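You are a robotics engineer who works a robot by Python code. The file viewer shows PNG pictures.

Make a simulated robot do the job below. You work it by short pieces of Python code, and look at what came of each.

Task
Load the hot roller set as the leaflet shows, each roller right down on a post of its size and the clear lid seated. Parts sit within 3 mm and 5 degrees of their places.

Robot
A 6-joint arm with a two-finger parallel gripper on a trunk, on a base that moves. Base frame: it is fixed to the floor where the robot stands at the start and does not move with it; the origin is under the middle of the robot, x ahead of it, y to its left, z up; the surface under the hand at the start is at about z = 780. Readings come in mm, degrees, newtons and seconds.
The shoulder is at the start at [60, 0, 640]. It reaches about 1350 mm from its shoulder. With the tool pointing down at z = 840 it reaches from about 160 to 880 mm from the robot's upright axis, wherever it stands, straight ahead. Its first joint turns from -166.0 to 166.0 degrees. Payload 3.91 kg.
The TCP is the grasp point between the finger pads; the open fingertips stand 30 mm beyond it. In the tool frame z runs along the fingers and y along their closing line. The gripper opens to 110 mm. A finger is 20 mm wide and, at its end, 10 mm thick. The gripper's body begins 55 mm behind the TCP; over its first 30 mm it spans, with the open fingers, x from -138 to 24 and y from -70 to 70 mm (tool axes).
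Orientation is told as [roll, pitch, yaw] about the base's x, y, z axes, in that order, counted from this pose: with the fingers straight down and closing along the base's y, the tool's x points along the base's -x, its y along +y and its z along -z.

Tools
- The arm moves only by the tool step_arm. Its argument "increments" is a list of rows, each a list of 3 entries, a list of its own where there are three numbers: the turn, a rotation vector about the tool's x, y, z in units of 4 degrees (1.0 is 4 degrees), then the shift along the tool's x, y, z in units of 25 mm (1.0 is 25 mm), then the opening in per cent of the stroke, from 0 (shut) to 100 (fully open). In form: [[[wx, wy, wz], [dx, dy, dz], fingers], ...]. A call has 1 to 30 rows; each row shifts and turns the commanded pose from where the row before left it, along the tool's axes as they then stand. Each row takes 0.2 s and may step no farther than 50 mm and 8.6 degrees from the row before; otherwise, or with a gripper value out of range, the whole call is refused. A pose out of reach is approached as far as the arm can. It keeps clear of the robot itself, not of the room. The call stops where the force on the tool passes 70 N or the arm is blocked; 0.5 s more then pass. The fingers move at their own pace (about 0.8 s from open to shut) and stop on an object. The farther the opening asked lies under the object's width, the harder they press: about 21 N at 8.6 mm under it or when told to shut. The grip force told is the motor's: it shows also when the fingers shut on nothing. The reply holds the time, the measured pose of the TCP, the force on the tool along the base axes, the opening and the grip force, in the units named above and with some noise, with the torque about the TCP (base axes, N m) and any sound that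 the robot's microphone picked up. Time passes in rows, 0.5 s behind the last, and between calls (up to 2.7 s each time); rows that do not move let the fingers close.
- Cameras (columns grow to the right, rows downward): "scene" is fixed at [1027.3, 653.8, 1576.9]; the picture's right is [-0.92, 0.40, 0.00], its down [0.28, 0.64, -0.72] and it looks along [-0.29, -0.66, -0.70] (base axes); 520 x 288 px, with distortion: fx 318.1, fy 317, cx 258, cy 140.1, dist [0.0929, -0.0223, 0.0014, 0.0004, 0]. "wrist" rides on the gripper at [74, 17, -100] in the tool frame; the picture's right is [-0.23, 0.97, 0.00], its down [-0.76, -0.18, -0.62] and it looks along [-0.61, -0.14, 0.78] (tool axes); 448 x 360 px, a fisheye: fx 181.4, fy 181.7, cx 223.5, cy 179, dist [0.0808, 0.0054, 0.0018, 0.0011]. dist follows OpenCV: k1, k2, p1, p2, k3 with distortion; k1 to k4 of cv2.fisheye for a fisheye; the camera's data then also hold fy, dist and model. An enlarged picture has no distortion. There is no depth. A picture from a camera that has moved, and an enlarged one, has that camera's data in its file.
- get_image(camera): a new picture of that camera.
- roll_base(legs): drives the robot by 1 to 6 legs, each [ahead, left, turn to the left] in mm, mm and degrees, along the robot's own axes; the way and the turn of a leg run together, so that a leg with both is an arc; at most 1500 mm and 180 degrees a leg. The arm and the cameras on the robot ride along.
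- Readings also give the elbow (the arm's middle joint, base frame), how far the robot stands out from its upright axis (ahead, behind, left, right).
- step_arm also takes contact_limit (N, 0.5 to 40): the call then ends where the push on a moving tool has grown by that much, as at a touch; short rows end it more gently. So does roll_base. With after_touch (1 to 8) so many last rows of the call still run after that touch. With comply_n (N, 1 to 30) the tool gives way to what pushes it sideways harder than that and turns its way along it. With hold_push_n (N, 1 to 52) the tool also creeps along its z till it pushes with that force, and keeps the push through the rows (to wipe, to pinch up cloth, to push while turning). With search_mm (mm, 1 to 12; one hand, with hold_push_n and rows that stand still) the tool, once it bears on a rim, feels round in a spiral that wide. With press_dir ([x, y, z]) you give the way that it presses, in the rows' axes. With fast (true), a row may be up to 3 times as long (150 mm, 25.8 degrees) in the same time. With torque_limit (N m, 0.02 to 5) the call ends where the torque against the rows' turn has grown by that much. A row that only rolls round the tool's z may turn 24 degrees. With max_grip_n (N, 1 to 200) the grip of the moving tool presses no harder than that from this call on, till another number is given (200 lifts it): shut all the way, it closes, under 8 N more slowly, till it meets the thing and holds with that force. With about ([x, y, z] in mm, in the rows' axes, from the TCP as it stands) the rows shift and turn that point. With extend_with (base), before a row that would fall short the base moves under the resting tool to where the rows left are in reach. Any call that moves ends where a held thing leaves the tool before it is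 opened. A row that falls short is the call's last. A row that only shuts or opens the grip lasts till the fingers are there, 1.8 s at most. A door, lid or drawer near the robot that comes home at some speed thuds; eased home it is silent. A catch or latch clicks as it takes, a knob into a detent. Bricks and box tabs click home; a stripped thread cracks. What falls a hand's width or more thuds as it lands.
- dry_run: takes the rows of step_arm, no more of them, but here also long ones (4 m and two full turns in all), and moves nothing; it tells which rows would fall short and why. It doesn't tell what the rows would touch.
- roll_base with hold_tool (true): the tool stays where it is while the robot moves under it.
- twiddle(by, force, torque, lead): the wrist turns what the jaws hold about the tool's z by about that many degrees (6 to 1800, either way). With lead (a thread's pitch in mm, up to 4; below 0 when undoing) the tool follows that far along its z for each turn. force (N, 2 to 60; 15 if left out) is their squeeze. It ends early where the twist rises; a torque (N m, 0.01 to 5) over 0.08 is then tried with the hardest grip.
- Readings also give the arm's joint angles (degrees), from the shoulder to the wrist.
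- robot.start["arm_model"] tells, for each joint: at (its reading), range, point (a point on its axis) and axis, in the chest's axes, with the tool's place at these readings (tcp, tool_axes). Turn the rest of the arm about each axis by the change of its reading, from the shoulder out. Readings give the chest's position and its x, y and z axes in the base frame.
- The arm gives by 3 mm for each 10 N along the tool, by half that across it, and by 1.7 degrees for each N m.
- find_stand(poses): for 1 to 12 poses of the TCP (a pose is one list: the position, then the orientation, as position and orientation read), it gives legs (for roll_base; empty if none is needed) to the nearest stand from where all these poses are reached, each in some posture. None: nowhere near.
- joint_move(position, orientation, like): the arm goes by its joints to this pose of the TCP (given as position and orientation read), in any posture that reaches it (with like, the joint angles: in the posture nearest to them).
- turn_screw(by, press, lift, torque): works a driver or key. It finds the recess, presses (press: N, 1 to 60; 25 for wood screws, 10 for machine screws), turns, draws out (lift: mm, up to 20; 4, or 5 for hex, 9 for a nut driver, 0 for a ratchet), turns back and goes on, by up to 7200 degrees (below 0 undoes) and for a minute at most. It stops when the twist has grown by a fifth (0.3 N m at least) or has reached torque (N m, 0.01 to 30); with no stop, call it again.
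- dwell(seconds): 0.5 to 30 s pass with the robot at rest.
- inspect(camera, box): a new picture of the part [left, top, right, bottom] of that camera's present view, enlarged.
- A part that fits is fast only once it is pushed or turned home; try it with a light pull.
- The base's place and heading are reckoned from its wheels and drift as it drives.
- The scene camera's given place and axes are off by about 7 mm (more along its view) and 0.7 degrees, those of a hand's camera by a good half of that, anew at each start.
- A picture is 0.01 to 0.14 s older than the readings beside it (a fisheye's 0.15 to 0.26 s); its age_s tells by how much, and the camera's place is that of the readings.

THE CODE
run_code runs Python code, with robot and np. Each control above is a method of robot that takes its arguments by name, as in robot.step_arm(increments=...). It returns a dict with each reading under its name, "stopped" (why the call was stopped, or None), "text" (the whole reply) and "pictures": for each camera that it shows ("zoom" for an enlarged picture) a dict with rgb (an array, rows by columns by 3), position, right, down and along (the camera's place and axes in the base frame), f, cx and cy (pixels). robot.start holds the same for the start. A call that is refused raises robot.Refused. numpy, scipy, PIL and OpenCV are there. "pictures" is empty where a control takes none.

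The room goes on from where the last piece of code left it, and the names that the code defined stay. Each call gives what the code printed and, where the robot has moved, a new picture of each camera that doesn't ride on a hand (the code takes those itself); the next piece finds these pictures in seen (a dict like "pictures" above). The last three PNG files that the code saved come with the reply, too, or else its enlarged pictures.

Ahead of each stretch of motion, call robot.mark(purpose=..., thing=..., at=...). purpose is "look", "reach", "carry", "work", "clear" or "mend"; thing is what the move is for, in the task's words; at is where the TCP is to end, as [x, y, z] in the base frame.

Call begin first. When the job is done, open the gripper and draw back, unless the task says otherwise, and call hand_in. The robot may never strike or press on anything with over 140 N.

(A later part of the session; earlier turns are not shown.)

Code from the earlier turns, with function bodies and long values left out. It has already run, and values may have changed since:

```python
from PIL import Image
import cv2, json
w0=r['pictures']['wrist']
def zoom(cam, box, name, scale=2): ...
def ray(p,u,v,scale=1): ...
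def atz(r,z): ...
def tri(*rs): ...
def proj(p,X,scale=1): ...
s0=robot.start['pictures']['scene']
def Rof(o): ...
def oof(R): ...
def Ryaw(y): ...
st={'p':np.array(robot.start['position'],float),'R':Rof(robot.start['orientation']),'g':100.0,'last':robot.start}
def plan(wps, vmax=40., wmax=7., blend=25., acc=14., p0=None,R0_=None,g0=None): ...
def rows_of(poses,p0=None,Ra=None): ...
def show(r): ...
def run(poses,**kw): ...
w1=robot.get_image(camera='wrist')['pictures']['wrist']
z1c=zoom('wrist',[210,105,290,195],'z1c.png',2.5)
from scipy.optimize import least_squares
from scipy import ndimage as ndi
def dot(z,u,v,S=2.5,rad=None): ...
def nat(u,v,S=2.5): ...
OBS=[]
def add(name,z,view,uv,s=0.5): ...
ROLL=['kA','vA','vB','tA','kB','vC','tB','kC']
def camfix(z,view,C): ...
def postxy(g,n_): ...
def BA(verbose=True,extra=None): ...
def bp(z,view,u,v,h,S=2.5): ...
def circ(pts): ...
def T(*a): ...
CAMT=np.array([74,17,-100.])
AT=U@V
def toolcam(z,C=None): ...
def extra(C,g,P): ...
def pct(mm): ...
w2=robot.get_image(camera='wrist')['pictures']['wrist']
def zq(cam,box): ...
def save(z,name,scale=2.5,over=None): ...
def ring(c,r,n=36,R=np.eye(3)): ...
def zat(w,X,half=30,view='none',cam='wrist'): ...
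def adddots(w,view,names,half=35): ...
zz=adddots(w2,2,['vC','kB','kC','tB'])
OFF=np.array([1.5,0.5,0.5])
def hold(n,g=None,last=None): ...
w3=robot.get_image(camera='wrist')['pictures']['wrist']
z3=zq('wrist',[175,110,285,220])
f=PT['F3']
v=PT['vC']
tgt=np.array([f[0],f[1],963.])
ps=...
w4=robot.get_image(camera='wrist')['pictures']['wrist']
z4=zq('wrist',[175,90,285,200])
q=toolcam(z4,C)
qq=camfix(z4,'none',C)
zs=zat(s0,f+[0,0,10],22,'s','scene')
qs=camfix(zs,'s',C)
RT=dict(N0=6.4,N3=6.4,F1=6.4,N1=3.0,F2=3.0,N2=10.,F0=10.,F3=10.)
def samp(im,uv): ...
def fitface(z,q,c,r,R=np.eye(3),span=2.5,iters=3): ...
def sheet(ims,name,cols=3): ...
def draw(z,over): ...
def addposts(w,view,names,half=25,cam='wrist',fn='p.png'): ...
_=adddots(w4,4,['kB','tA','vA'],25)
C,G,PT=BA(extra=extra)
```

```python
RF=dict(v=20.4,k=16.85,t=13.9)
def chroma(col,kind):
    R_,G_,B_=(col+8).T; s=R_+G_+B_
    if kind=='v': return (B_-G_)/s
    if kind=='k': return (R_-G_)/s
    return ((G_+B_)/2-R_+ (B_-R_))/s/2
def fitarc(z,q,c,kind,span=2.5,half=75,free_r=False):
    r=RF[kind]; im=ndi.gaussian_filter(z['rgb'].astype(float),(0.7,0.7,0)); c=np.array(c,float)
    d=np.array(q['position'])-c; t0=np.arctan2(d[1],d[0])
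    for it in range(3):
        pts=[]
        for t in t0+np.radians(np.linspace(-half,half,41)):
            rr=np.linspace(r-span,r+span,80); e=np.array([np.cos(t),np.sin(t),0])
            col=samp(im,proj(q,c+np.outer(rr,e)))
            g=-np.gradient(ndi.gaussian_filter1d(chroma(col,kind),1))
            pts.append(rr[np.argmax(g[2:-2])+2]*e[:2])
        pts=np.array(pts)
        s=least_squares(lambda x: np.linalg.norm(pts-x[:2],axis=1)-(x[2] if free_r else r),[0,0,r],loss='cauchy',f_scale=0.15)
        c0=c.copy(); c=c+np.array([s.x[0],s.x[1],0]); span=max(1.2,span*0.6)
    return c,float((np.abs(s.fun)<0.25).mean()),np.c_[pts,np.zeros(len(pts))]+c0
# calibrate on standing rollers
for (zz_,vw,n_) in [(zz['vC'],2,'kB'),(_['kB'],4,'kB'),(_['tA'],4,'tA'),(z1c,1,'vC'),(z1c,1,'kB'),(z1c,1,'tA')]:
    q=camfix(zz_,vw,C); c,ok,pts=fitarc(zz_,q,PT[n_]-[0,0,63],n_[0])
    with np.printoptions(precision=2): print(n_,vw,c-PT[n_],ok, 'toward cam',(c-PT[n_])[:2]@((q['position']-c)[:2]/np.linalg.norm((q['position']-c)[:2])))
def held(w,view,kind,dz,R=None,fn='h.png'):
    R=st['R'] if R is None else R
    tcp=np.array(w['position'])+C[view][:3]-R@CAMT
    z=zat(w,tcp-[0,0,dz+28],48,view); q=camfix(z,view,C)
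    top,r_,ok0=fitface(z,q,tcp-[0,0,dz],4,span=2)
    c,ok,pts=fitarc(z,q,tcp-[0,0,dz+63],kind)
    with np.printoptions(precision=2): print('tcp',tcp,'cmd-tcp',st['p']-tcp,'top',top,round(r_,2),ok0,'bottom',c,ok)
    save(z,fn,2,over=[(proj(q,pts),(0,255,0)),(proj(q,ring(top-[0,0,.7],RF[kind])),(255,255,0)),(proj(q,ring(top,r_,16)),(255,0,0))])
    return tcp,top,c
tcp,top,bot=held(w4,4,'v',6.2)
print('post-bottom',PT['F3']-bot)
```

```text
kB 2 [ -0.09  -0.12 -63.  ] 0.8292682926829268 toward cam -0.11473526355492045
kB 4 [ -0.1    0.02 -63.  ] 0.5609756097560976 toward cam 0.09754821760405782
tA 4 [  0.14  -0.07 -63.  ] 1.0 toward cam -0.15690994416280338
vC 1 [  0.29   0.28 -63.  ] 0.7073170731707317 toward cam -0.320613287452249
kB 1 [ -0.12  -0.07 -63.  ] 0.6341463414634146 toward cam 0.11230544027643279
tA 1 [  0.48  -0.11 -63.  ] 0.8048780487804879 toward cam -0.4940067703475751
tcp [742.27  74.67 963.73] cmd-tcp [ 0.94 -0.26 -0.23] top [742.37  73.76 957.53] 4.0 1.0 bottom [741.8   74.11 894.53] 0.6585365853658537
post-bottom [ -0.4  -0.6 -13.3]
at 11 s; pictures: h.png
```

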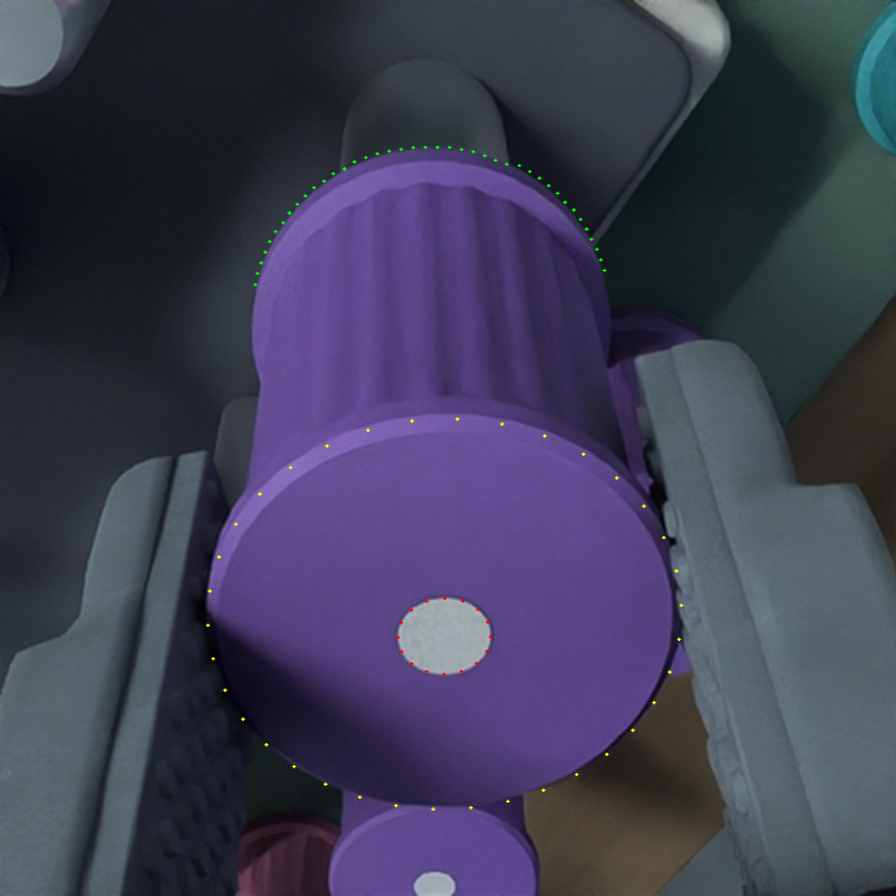

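```python
def lower(dxy,depth,lim=7.,first=8):
    p=st['p']+[dxy[0],dxy[1],0]
    zs=[4,first]; 
    while zs[-1]<depth-9: zs.append(zs[-1]+5)
    while zs[-1]<depth: zs.append(min(depth,zs[-1]+2.5))
    ps=[((p if i else (p+st['p'])/2)-[0,0,z_],st['R'],st['g']) for i,z_ in enumerate(zs)]
    return run(ps,contact_limit=lim)
f=PT['F3']
robot.mark(purpose='carry',thing='purple roller',at=[float(f[0]),float(f[1]),900.])
r=lower((PT['F3']-bot)[:2],68)
zs=zat(s0,f+[0,0,-15],22,'s','scene'); qs=camfix(zs,'s',C)
save(zs,'b.png',over=[(proj(qs,ring(f+[0,0,-50],20.4)),(0,255,0))])
w5=robot.get_image(camera='wrist')['pictures']['wrist']
z5=zq('wrist',[175,100,285,210]); save(z5,'a.png',2)
print('TCP cam', np.array(w5['position'])-st['R']@CAMT)
```

```text
t 15.3 pos [740.6, 74.5, 898.8] ori [0.0, -0.1, -54.7] F [-1.0, 1.3, 1.2] T [0.01, 0.01, 0.0] open 39.9 grip 21.2 stopped stopped in row 15: the force on the tool changed by as much as was asked; the commanded pose now lies on the row's line, as far along as the tool got
    ["joints allow a turn about the tool's z of: [110.0, -230.0]", "stopped in row 15: the force on the tool changed by as much as was asked; the commanded pose now lies on the row's line, as far along as the tool got"]
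    cmd [740.6  74.5 898.8] [ -0.   -0.1 -54.7]
TCP cam [742.3  72.3 898.8]
at 15 s; pictures: scene, b.png, a.png
```

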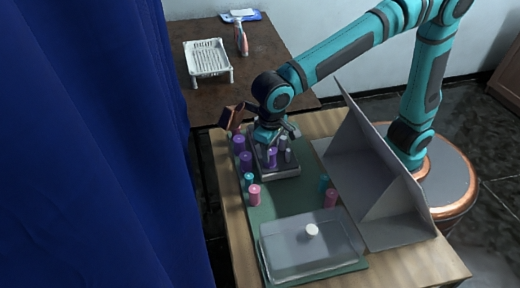

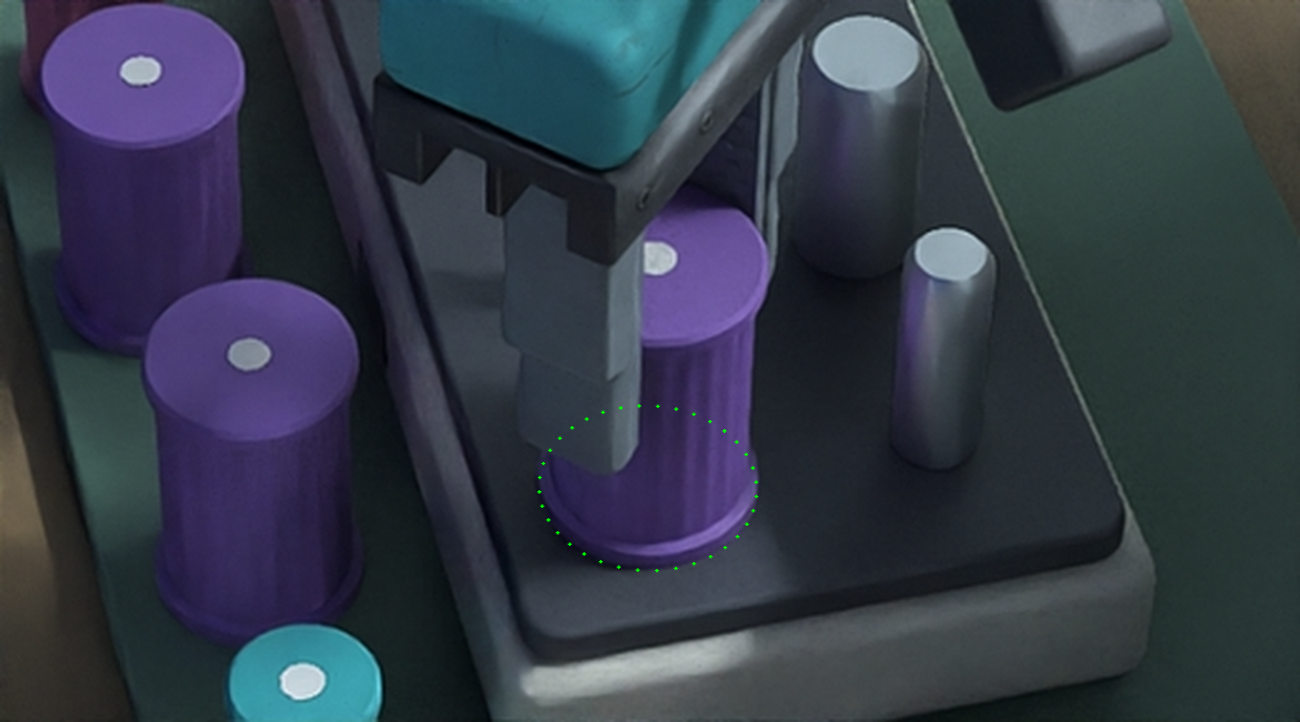

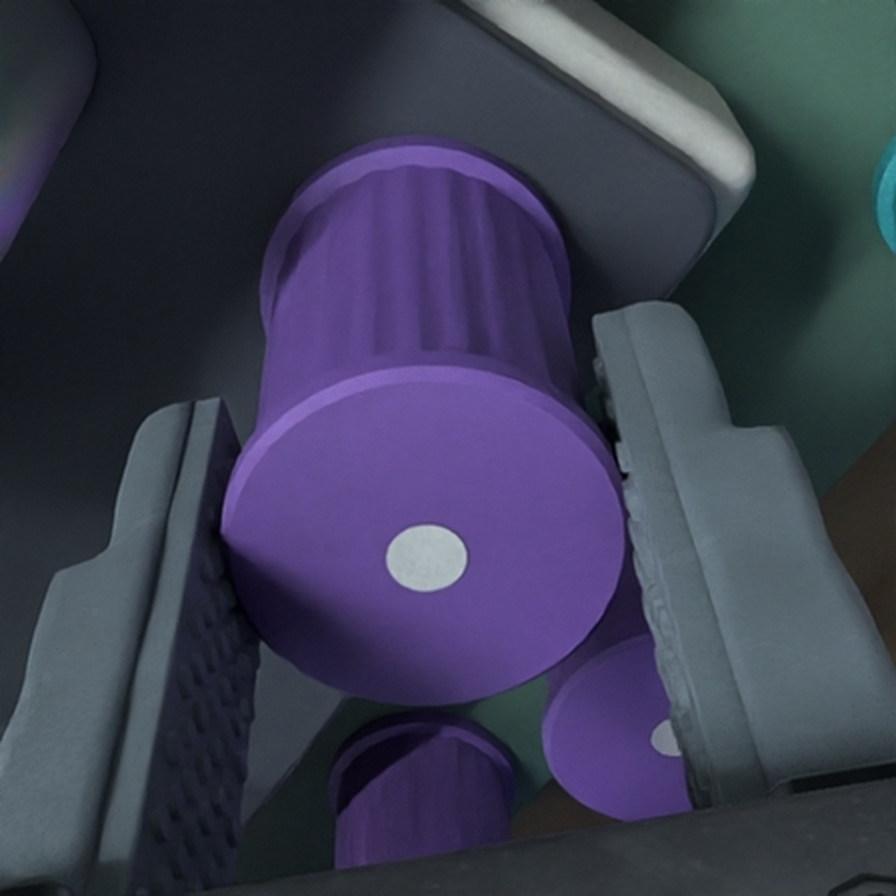

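```python
st['p']=np.array([742.8,73.8,899.0]); st['R']=Ryaw(-54.7)
def run(poses,**kw):
    rows=rows_of(poses); p0=st['p'].copy()
    r=robot.step_arm(increments=rows,**kw)
    st['last']=r
    if r['stopped']:
        import re
        m=re.search(r'row (\d+)',r['stopped']); i=int(m.group(1))-1 if m else len(poses)-1
        meas=np.array(r['position'])+OFF
        pts=[p0]+[p_[0] for p_ in poses]; best=None
        for k in range(max(0,i-3),i+1):
            a,b=pts[k],pts[k+1]; d=b-a; t=np.clip((meas-a)@d/max(d@d,1e-9),0,1); c=a+t*d
            if best is None or np.linalg.norm(c-meas)<np.linalg.norm(best-meas): best=c
        st['p']=best; st['R']=poses[i][1]; st['g']=poses[i][2]
    else:
        st['p'],st['R'],st['g']=poses[-1]
    print('t',r['clock'],'pos',r['position'],'ori',r['orientation'],'F',r['force'],'T',r['ft_torque'],'open',r['opening'],'grip',r['grip_force'],'| cmd',st['p'],oof(st['R']))
    ex=[l for l in r['text'].split('\n') if l.split(':')[0] not in ('clock','position','orientation','force','ft_torque','opening','grip_force','joint angles','elbow','robot x, y, heading','stands out','chest position','chest axes',"joints allow a turn about the tool's z of")]
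    if ex: print('   ',ex)
    return r
OFF=np.array([1.2,0.2,0.1])
def release(width,zup):
    robot.mark(purpose='clear',thing=st['thing'],at=[float(st['p'][0]-OFF[0]),float(st['p'][1]-OFF[1]),float(zup)])
    return run(hold(1,g=pct(width)))
st['thing']='purple roller'
release(51,935)
v=PT['vB']; tgt=np.array([v[0],v[1],856.5]); p=st['p'].copy()
ps=plan([([p[0],p[1],945],None,None),(tgt+OFF+[0,0,88],Ryaw(-40),pct(53)),(tgt+OFF,None,None)],vmax=30,acc=10,blend=18)
for q_ in ps: print(q_[0],end=' ')
robot.mark(purpose='reach',thing='purple roller',at=tgt.tolist())
r=run(ps)
def pre(kind,dz,fn='a.png'):
    w=robot.get_image(camera='wrist')['pictures']['wrist']
    z=zq('wrist',[170,105,290,225]); q=toolcam(z,C); R=st['R']
    top,r_,ok=fitface(z,q,R.T@[0,0,-dz],4,R=R.T,span=3)
    with np.printoptions(precision=2): print('roller top from TCP (base axes)',R@top,round(r_,2),ok,'TCP cam',np.array(w['position'])-R@CAMT)
    save(z,fn,2,over=[(proj(q,ring(top,RF[kind],R=R.T)),(255,255,0)),(proj(q,ring(top,r_,16,R=R.T)),(255,0,0))])
    return R@top
e=pre('v',7.3)
```

```text
t 15.9 pos [740.3, 74.1, 898.4] ori [0.0, -0.1, -54.7] F [-0.6, -0.4, 0.1] T [0.0, -0.03, -0.05] open 50.6 grip 0.1 | cmd [742.8  73.8 899. ] [  0.    0.  -54.7]
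    ['mean force: [-0.02, 0.67, 0.51]']
[742.8  73.8 906.4] [742.8  73.8 923. ] [748.3  69.7 942. ] [768.3  54.9 944.8] [790.5  38.4 944.7] [803.8  28.6 933.3] [804.6  28.  906.5] [804.6  28.  880.6] [804.6  28.  864. ] [804.6  28.  856.6] t 18.5 pos [802.0, 28.3, 857.1] ori [-0.2, -0.2, -40.2] F [-0.5, -0.3, 0.2] T [-0.02, -0.02, -0.01] open 52.8 grip 0.0 | cmd [804.6  28.  856.6] [  0.   0. -40.]
roller top from TCP (base axes) [ 1.12  1.51 -7.3 ] 3.97 1.0 TCP cam [803.46  26.21 856.6 ]
at 18 s; pictures: scene, a.png
```

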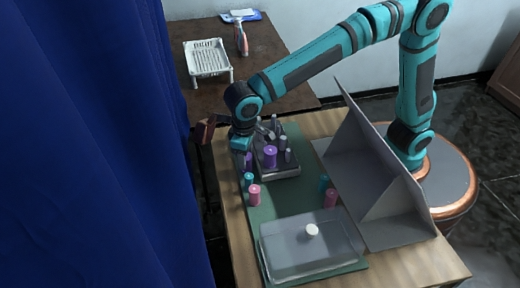

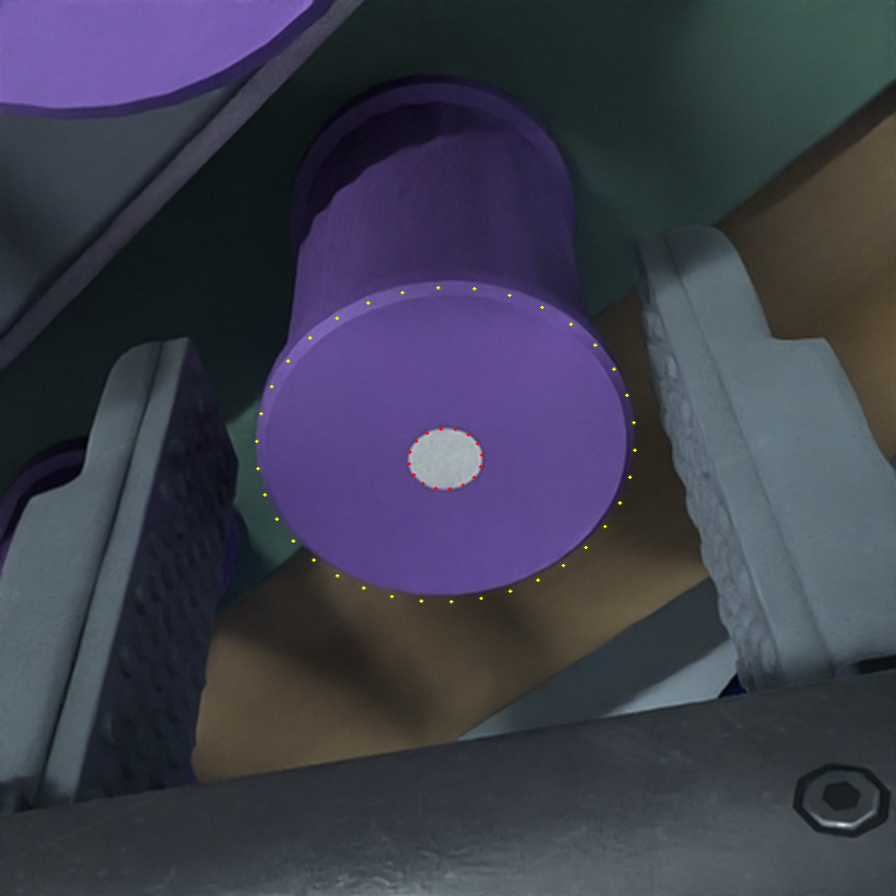

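```python
def grip(e,kind):
    p=st['p']+[e[0],e[1],0]
    robot.mark(purpose='reach',thing=st['thing'],at=(p-OFF).tolist())
    return run([(p,st['R'],st['g']),(p,st['R'],pct(max(0,2*RF[kind]-14)))])
def carry(post,yaw,zc=980,dz=7.,R=None,via=None,zh=12):
    f=PT[post]; p=st['p'].copy(); tgt=np.array([f[0],f[1],f[2]+63+dz+zh])+OFF
    Rn=Ryaw(yaw) if R is None else R
    wp=[([p[0],p[1],zc],None,None)] if via is None else via
    wp+=[([tgt[0],tgt[1],zc],Rn,None),(tgt,None,None)]
    ps=plan(wp,vmax=32,acc=10,blend=25)
    robot.mark(purpose='carry',thing=st['thing'],at=[float(f[0]),float(f[1]),float(f[2]+12+dz)])
    return run(ps)
r=grip(e,'v')
assert 37<r['opening']<42
r=carry('N2',-45)
w6=robot.get_image(camera='wrist')['pictures']['wrist']
Image.fromarray(w6['rgb']).resize((1120,900),Image.LANCZOS).save('w.png')
```

```text
t 19.1 pos [802.5, 27.9, 855.6] ori [-0.3, -0.2, -40.2] F [-0.4, -0.9, 0.2] T [0.0, 0.04, -0.02] open 39.6 grip 20.9 | cmd [805.7  29.5 856.6] [  0.   0. -40.]
t 21.1 pos [771.7, 28.3, 975.3] ori [-0.4, -0.1, -41.4] F [1.4, -0.6, 0.2] T [-0.03, 0.09, 0.01] open 26.7 grip 0.1 | cmd [772.9  29.7 980. ] [  0.    0.  -43.5]
    ['stopped in row 8: the held thing left the tool; the commanded pose is now the measured one']
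at 21 s; pictures: scene, w.png
```

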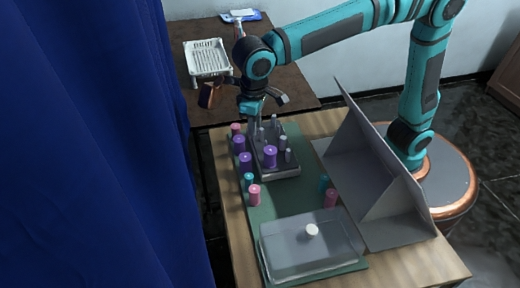

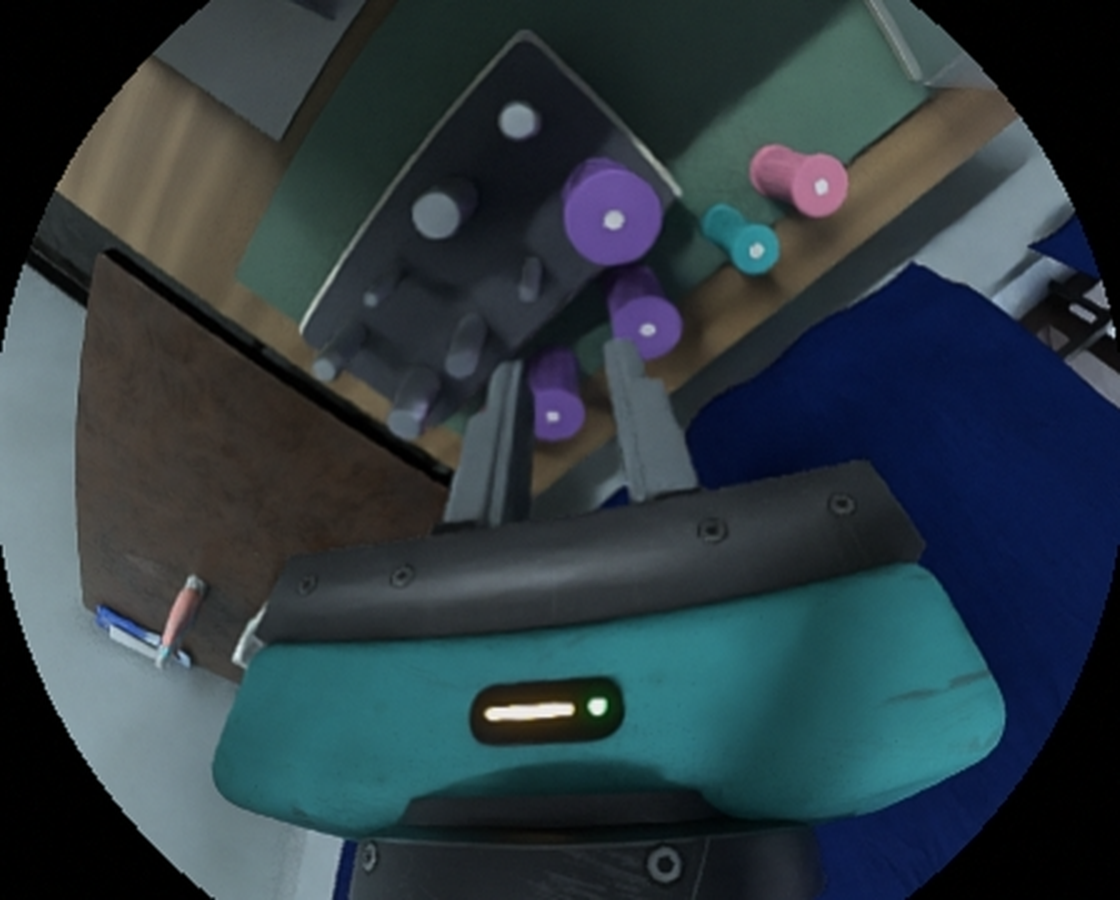

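```python
print(r['text'])
st['p']=np.array(r['position'])+0.0; st['R']=Rof(r['orientation'])
addposts(w6,6,['N3','N2','N1','N0','F0','F1','F2'])
_=adddots(w6,6,['kB','tA','vA'],25)
C,G,PT=BA(extra=extra)
z=zat(w6,PT['vB']-[0,0,20],30,6); q=camfix(z,6,C)
c,r_,ok=fitface(z,q,PT['vB'],4,span=3.5); print('vB now',c-PT['vB'],r_,ok)
save(z,'a.png',2,over=[(proj(q,ring(PT['vB']-[0,0,.7],20.4)),(255,255,0)),(proj(q,ring(PT['vB']-[0,0,63],20.4)),(0,255,0))])
zs=zat(s0,PT['vB']+[-20,0,-15],22,'s','scene'); qs=camfix(zs,'s',C)
save(zs,'b.png',over=[(proj(qs,ring(PT['vB']-[0,0,63],20.4)),(0,255,0)),(proj(qs,ring(PT['vB']-[0,0,.7],20.4)),(255,255,0))])
```

```text
clock: 21.1
position: [771.7, 28.3, 975.3]
orientation: [-0.4, -0.1, -41.4]
force: [1.4, -0.6, 0.2]
ft_torque: [-0.03, 0.09, 0.01]
opening: 26.7
grip_force: 0.1
joint angles: [-2.4, 10.9, 0.0, 86.8, -0.2, 82.1, 43.8]
elbow: [219.1, 8.8, 1212.5]
joints allow a turn about the tool's z of: [120.0, -210.0]
robot x, y, heading: [2.0, 2.0, 0.1]
stands out: [922.0, 304.0, 305.0, 305.0]
chest position: [64.4, -0.6, 638.8]
chest axes: [[1.0, 0.0, -0.0059], [0.0, 1.0, -0.0002], [0.0059, 0.0002, 1.0]]
stopped in row 8: the held thing left the tool; the commanded pose is now the measured one
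N3 [ 0.68 -0.15  0.  ] 2.77 0.46
N2 [0.11 0.   0.  ] 5.84 0.62
N1 [1.86 0.33 0.  ] 0.78 0.62
N0 [-0.06  0.26  0.  ] 2.45 0.52
F0 [-0.28 -0.11  0.  ] 6.37 0.58
F1 [ 0.14 -0.07  0.  ] 2.42 0.67
F2 [0.03 0.02 0.  ] 0.48 0.96
kB pred [193.8 257.4] seen [199.1 274.3] f 896.1 44
tA pred [206.  243.3] seen [203.2 242.6] f 1171.5 44
vA pred [229.2 225.7] seen [251.2 229.4] f 1583.5 40
s [ 1.51  1.05  5.84 -0.57 -0.5  -0.15]
w [-3.08  1.8  -5.64 -0.41  0.06  0.22]
0 [-0.16 -1.2  -0.6  -0.08 -0.   -0.04]
1 [ 0.75  0.1  -0.25  0.02 -0.    0.03]
2 [ 0.06 -0.05 -0.87 -0.01 -0.03  0.01]
4 [ 0.9   0.9   0.45  0.02 -0.06 -0.  ]
6 [-3.32  0.1   2.07 -0.01  0.03 -0.01]
sd w [0.4  0.4  0.73 0.09 0.09 0.1 ]
grid [700.6   -1.63 880.51  -9.79  53.95  55.7 ] sd [0.59 0.57 0.89 0.13 0.14 0.29]
kA [ 785.  -113.1  848.5]; kB [827.3 153.9 848.4]; kC [636.4 251.2 848.6]; knob [757.5 341.9 888.3]; lb0 [358.4  21.3 784.7]; lt0 [ 507.1   -0.8 1043.3]; lt1 [ 569.1  414.5 1043.3]; m0 [ 547.7 -113.9  784.8]; m1 [ 802.7 -156.9  784.9]; m2 [641.3 437.1 784.7]; tA [823.4 104.5 848.5]; tB [624.2 194.4 848.5]; vA [795.8 -51.2 848.5]; vB [803.9  27.7 848.5]; vC [831.4 230.1 848.5]; N0 [659.4 -76.6 880.5]; N1 [668.6 -23.5 880.5]; N2 [677.7  29.7 880.5]; N3 [686.9  82.9 880.5]; F0 [714.3 -86.1 880.5]; F1 [723.5 -32.9 880.5]; F2 [732.6  20.2 880.5]; F3 [741.8  73.4 880.5]; 
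rms 1.9101375897236286 [('tA', 4, [-2.4, -1.8]), ('kB', 6, [-1.3, -2.3]), ('tA', 6, [15.3, 15.5])]
vB now [0.2 0.  0. ] 1.4107774453511968 0.6041666666666666
at 21 s; pictures: p.png, a.png, b.png
```

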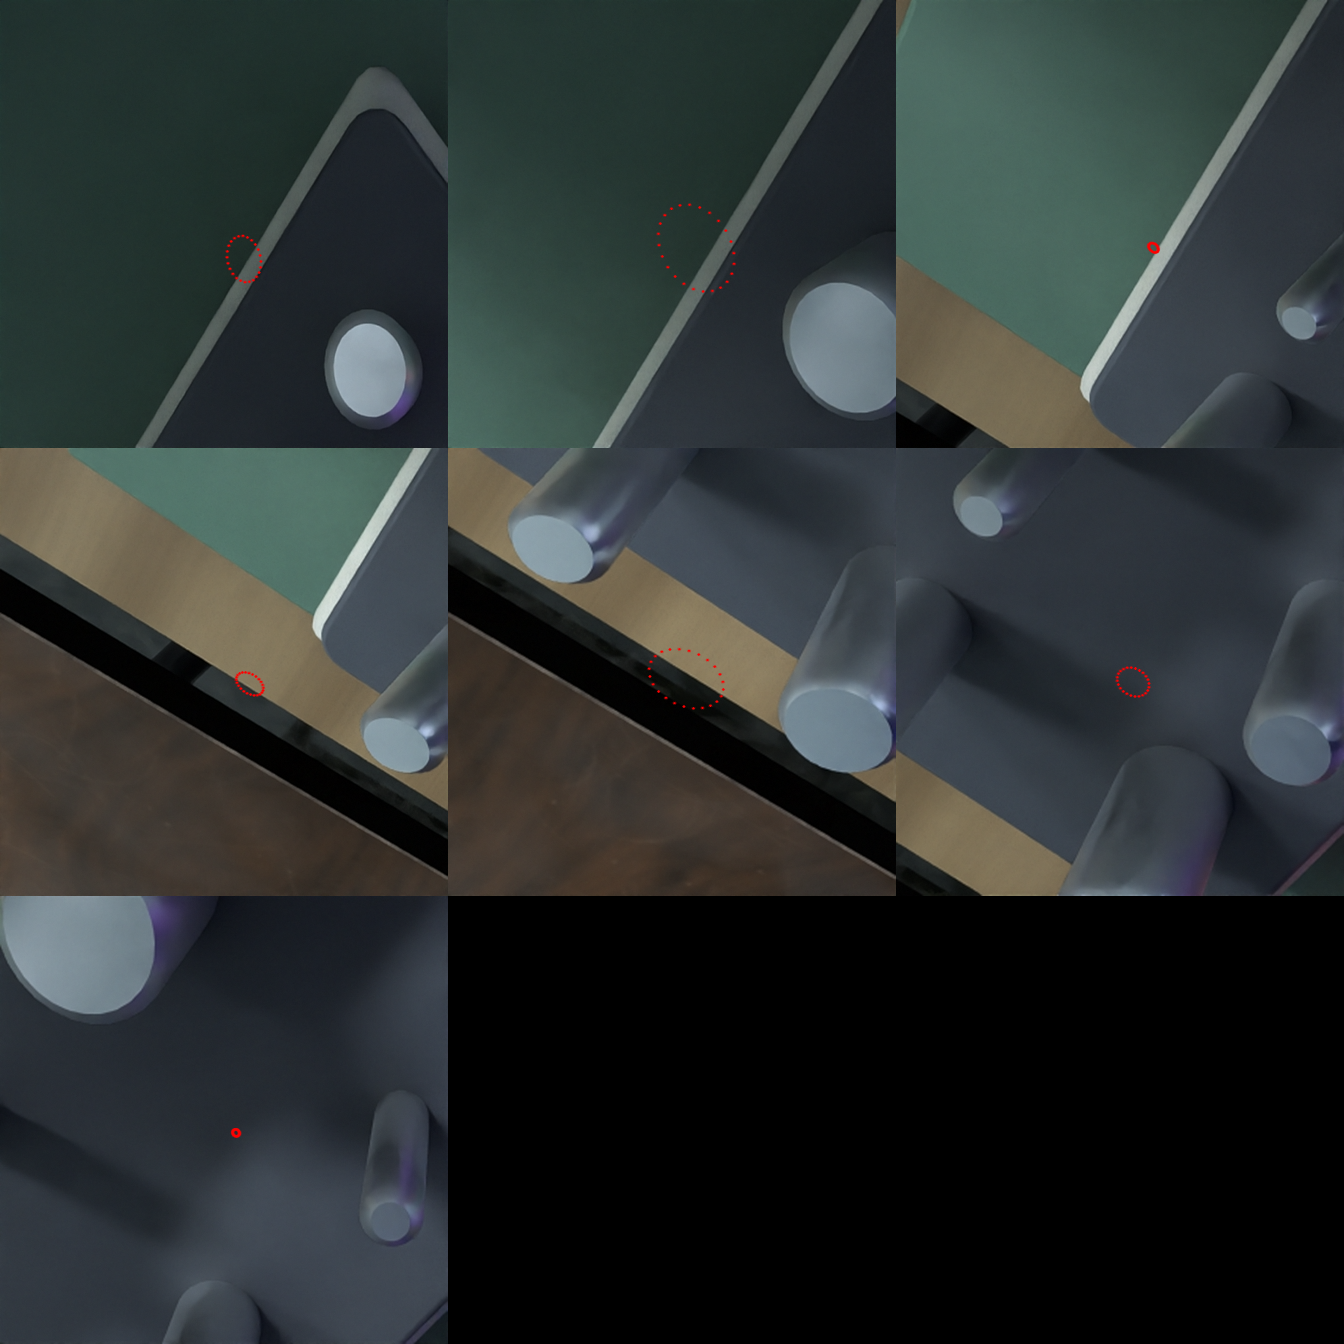

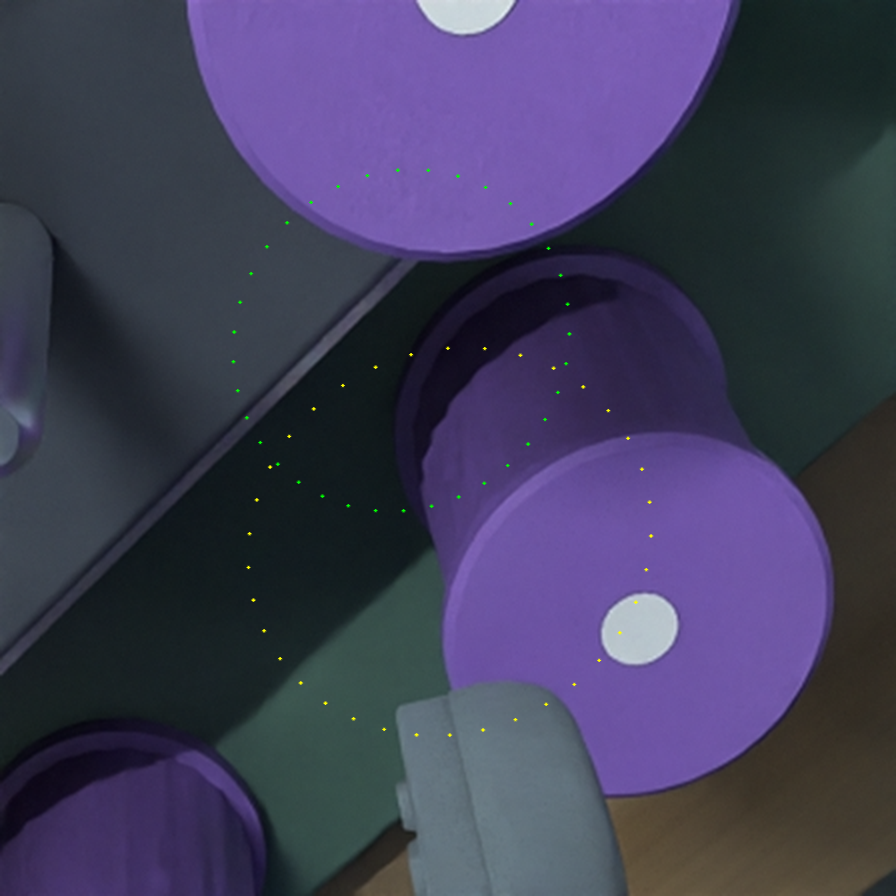

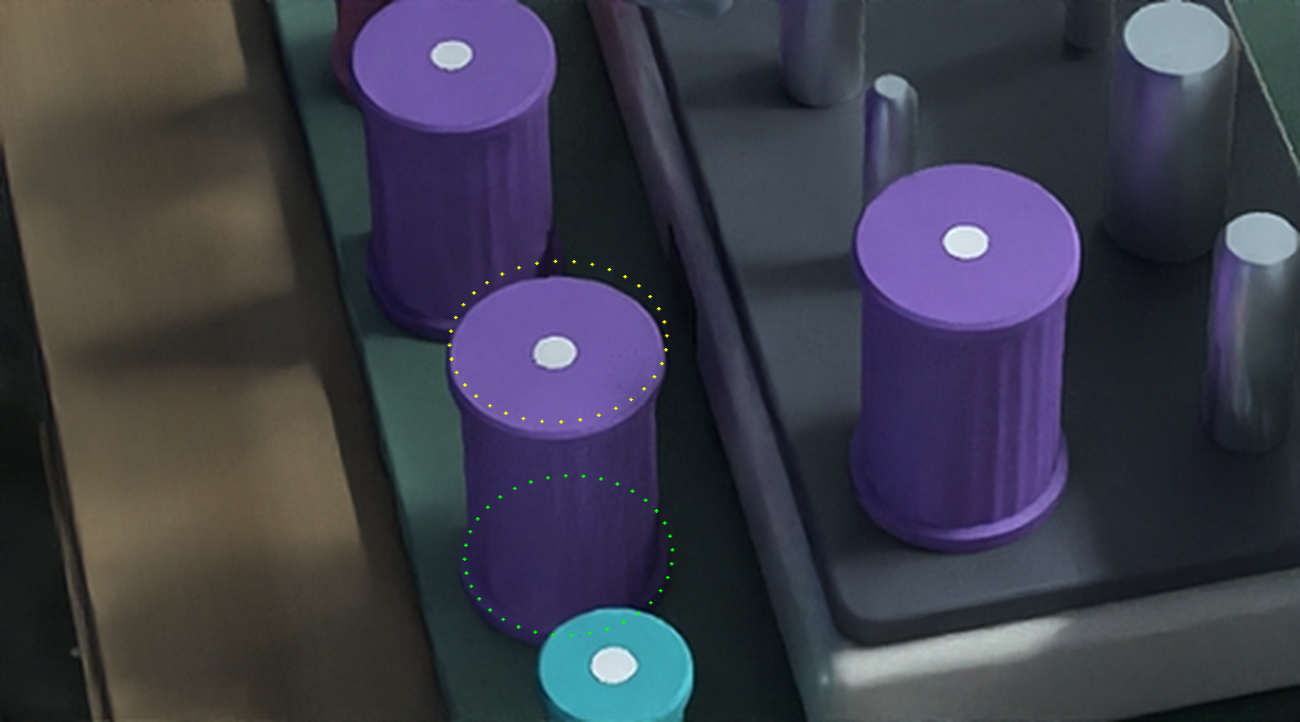

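```python
OBS[:]=[o for o in OBS if o[2]!=6]
C,G,PT=BA(False,extra=extra)
r=robot.dwell(seconds=0.5); print(r['position'],r['orientation'],r['opening'],r['force'])
w6=robot.get_image(camera='wrist')['pictures']['wrist']; print(w6['position']-st['R']@CAMT)
addposts(w6,6,['N3','N2','N1','N0','F0','F1','F2'])
```

```text
[769.4, 28.5, 977.4] [-0.1, -0.3, -41.3] 26.7 [-0.5, -0.1, 0.0]
[769.9  27.9 978.7]
N3 [1.1  0.33 0.  ] 6.5 1.0
N2 [1.14 0.26 0.  ] 9.96 1.0
N1 [1.21 0.23 0.  ] 3.02 1.0
N0 [1.27 0.31 0.  ] 6.45 0.94
F0 [1.42 0.48 0.  ] 9.94 0.79
F1 [1.45 0.3  0.  ] 6.51 0.88
F2 [1.48 0.33 0.  ] 3.0 1.0
at 22 s; pictures: scene, p.png
```

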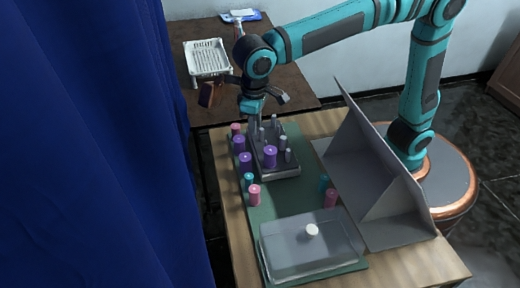

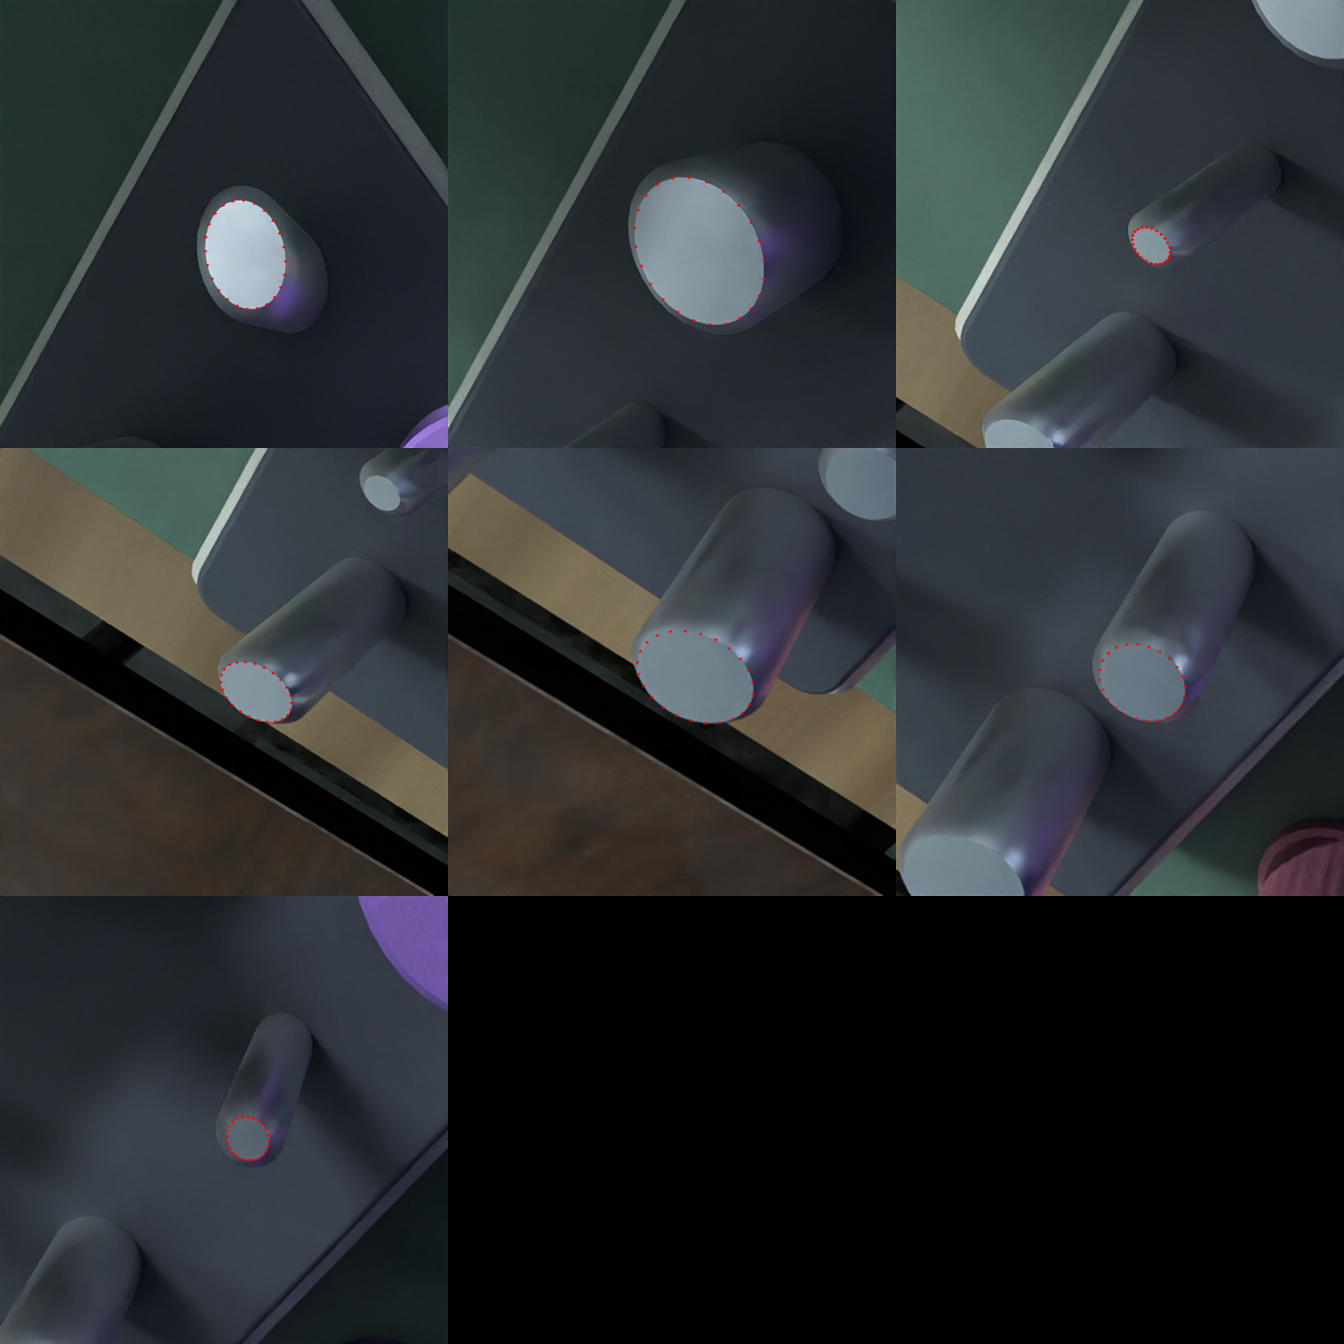

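```python
def adddots(w,view,names,half=25,cam='wrist',fn=None):
    ims=[]
    for n_ in names:
        z=zat(w,PT[n_],half,view,cam); q=camfix(z,view,C)
        uv=proj(q,PT[n_])[0]; rr=np.abs(proj(q,ring(PT[n_],4))-uv).max()
        m=ndi.gaussian_filter(z['rgb'].min(2).astype(float),rr*0.5)
        yy,xx=np.mgrid[:m.shape[0],:m.shape[1]]; m[np.hypot(xx-uv[0],yy-uv[1])>2.2*rr]=0
        v_,u_=np.unravel_index(m.argmax(),m.shape)
        c,r_,ok=fitface(z,q,atz(ray(q,u_,v_),PT[n_][2]),4,span=2)
        with np.printoptions(precision=2): print(n_,c-PT[n_],round(r_,2),round(ok,2))
        dist=np.linalg.norm(PT[n_]-q['position'])
        if ok>0.6 and abs(r_-4)<0.6: add(n_,z,view,proj(q,c)[0],max(0.5,z['f']/dist*0.15))
        ims.append(draw(z,[(proj(q,ring(c,r_,16)),(255,0,0))]))
    if fn: sheet(ims,fn)
PT['vB2']=PT['vB']+[1,2,0]; ROLL.append('vB2'); PT['sF3']=PT['F3']+[0,0,12]
adddots(w6,6,['kB','tA','vA','vB2','sF3'],fn='a.png')
adddots(s0,'s',['kB','tA','vA','vB2','sF3','kA','tB','kC'],half=22,cam='scene')
C,G,PT=BA(extra=extra)
```

```text
kB [1.12 0.49 0.  ] 3.95 0.98
tA [1.14 0.43 0.  ] 3.98 1.0
vA [-6.96 -1.32  0.  ] 3.22 0.48
vB2 [2.35 1.58 0.  ] 3.99 1.0
sF3 [ 1.17 -0.34  0.  ] 3.98 1.0
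kB [-0.11  0.16  0.  ] 3.92 0.81
tA [-0.17  0.29  0.  ] 3.97 0.92
vA [-0.03  0.24  0.  ] 3.9 0.81
vB2 [1.   1.29 0.  ] 4.01 0.88
sF3 [ 0.18 -0.33  0.  ] 3.94 0.83
kA [-0.13  0.16  0.  ] 3.85 0.69
tB [-0.22  0.26  0.  ] 3.93 0.83
kC [-0.14  0.11  0.  ] 3.92 0.79
s [ 1.74  0.29  6.18 -0.59 -0.52 -0.12]
w [-3.03  1.68 -5.47 -0.46  0.06  0.22]
0 [-0.24 -0.93 -0.39 -0.05  0.01 -0.03]
1 [ 0.67  0.24 -0.01  0.01  0.    0.03]
2 [-0.28 -0.17 -0.43 -0.01 -0.01 -0.01]
4 [ 0.66  1.14  1.11  0.02 -0.07  0.01]
6 [-0.73 -0.16 -0.04 -0.02  0.01 -0.02]
sd w [0.39 0.38 0.73 0.08 0.09 0.1 ]
grid [700.63  -1.43 881.22  -9.78  53.91  55.89] sd [0.52 0.54 0.84 0.12 0.13 0.15]
kA [ 784.9 -112.8  849.3]; kB [826.8 154.  849.2]; kC [636.4 251.1 849.3]; knob [757.5 341.7 889.1]; lb0 [358.8  21.5 785.2]; lt0 [ 507.2   -0.6 1043.6]; lt1 [ 569.1  414.2 1043.7]; m0 [ 547.9 -113.6  785.6]; m1 [ 802.7 -156.6  785.8]; m2 [641.4 436.8 785.5]; sF3 [741.8  72.8 892.9]; tA [823.7 104.5 849.2]; tB [624.2 194.4 849.3]; vA [795.6 -51.  849.2]; vB [803.8  27.8 849.2]; vB2 [805.9  31.1 849.3]; vC [831.  230.  849.3]; N0 [659.4 -76.4 881.2]; N1 [668.5 -23.2 881.2]; N2 [677.7  29.9 881.2]; N3 [686.8  83.  881.2]; F0 [714.4 -85.9 881.2]; F1 [723.6 -32.7 881.2]; F2 [732.8  20.4 881.2]; F3 [741.9  73.5 881.2]; 
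rms 0.32419514336591837 []
at 22 s; pictures: a.png
```

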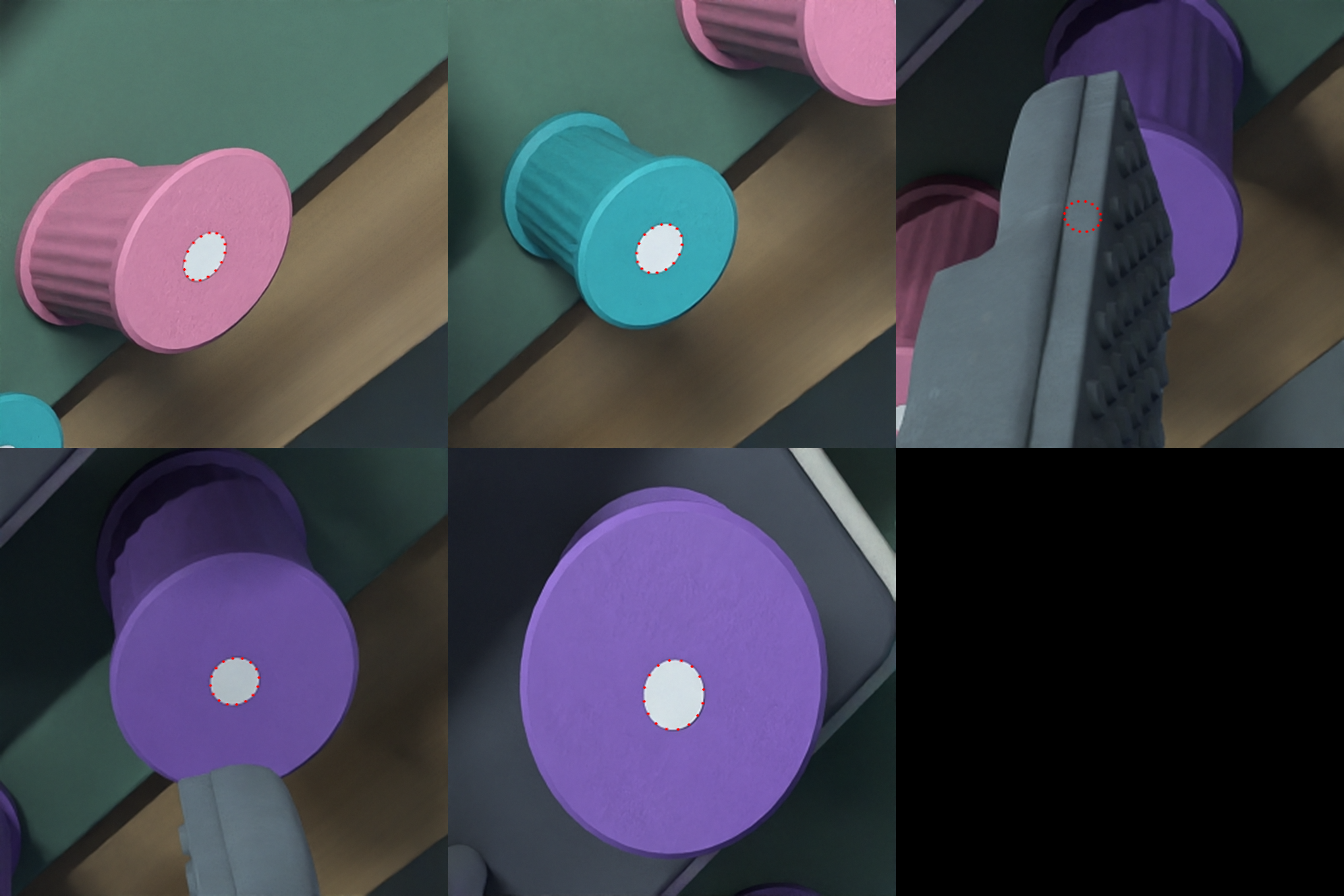

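```python
def toolR(w):
    A=np.array([w['right'],w['down'],w['along']]).T; M=A@AT.T; U,_,V=np.linalg.svd(M); return U@V
with np.printoptions(precision=2):
    for w in (w0,w1,w2,w3,w4,w5,w6): print(oof(toolR(w)))
Ra=toolR(w6); tcp6=np.array(w6['position'])+C[6][:3]-Ra@CAMT; print(tcp6)
st['R']=Ra; st['p']=tcp6.copy(); OFF=np.zeros(3)
v=PT['vB2']; tgt=np.array([v[0],v[1],848.5])
ps=plan([(tgt+[-2,0,95],Ryaw(-40),pct(54)),(tgt+[0,0,60],None,None),(tgt,None,None)],vmax=28,acc=9,blend=18)
ps+=hold(1,last=ps[-1])
robot.mark(purpose='mend',thing='purple roller',at=tgt.tolist())
r=run(ps)
e=pre('v',-0.8)
```

```text
[ 0.12  0.02 -0.01]
[0.08 0.08 0.01]
[ -0.05  -0.18 -69.79]
[  0.06  -0.36 -69.88]
[ -0.22  -0.04 -54.64]
[  0.03  -0.25 -54.58]
[  0.1  -0.2 -41.3]
[770.   28.3 978.6]
t 23.9 pos [805.9, 30.8, 848.6] ori [-0.3, 0.0, -40.2] F [0.1, -0.3, -0.2] T [0.0, -0.01, -0.02] open 54.4 grip 0.0 | cmd [805.9  31.1 848.5] [  0.   0. -40.]
roller top from TCP (base axes) [ 0.79 -0.4   0.8 ] 3.99 1.0 TCP cam [806.26  32.01 848.5 ]
at 24 s; pictures: scene, a.png
```

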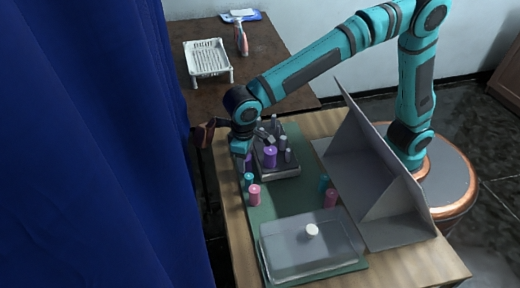

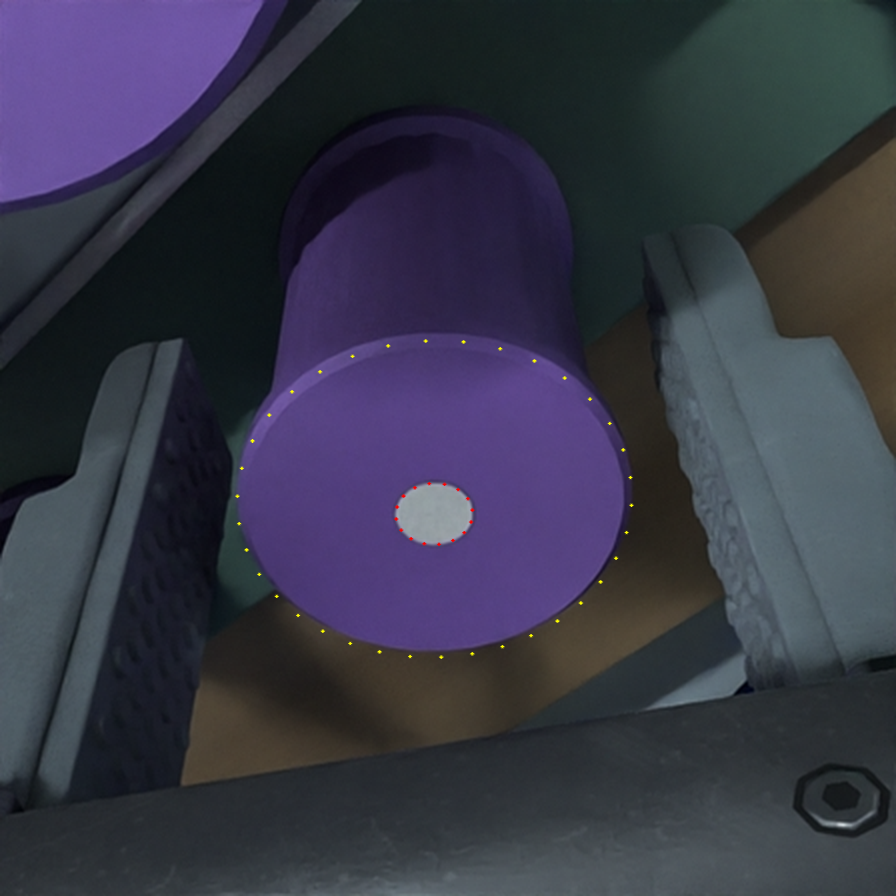

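```python
def grip(e,kind,purpose='reach'):
    ps=[]
    p=st['p'].copy()
    if np.hypot(e[0],e[1])>0.9:
        p=p+[e[0],e[1],0]; ps.append((p,st['R'],st['g']))
    robot.mark(purpose=purpose,thing=st['thing'],at=(p-OFF).tolist())
    return run(ps+[(p,st['R'],0.),(p,st['R'],0.)])
def carry(post,yaw,zc=975,dz=0.,R=None,via=None,zh=12,vmax=28,acc=7):
    f=PT[post]; p=st['p'].copy(); tgt=np.array([f[0],f[1],f[2]+63+dz+zh])+OFF
    Rn=Ryaw(yaw) if R is None else R
    wp=[([p[0],p[1],zc],None,None)] if via is None else list(via)
    wp+=[([tgt[0],tgt[1],zc],Rn,None),(tgt,None,None)]
    ps=plan(wp,vmax=vmax,acc=acc,blend=25); ps+=hold(1,last=ps[-1])
    robot.mark(purpose='carry',thing=st['thing'],at=[float(f[0]),float(f[1]),float(f[2]+12+dz)])
    return run(ps)
r=grip([0,0],'v','mend')
assert 37<r['opening']<42
r=carry('N2',-45,dz=-0.8)
w7=robot.get_image(camera='wrist')['pictures']['wrist']
Image.fromarray(w7['rgb']).resize((1120,900),Image.LANCZOS).save('w.png')
```

```text
t 24.8 pos [805.6, 30.8, 848.6] ori [-0.3, 0.0, -40.2] F [1.7, 0.4, -0.2] T [0.04, -0.07, -0.03] open 39.5 grip 20.8 | cmd [805.9  31.1 848.5] [  0.   0. -40.]
    ['mean force: [0.42, 0.3, 0.37]']
t 28.3 pos [677.8, 32.0, 954.8] ori [-0.2, -0.1, -45.2] F [-0.4, 0.4, -0.1] T [-0.03, -0.02, 0.0] open 39.5 grip 20.6 | cmd [677.7  29.9 955.4] [  0.   0. -45.]
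at 28 s; pictures: scene, w.png
```

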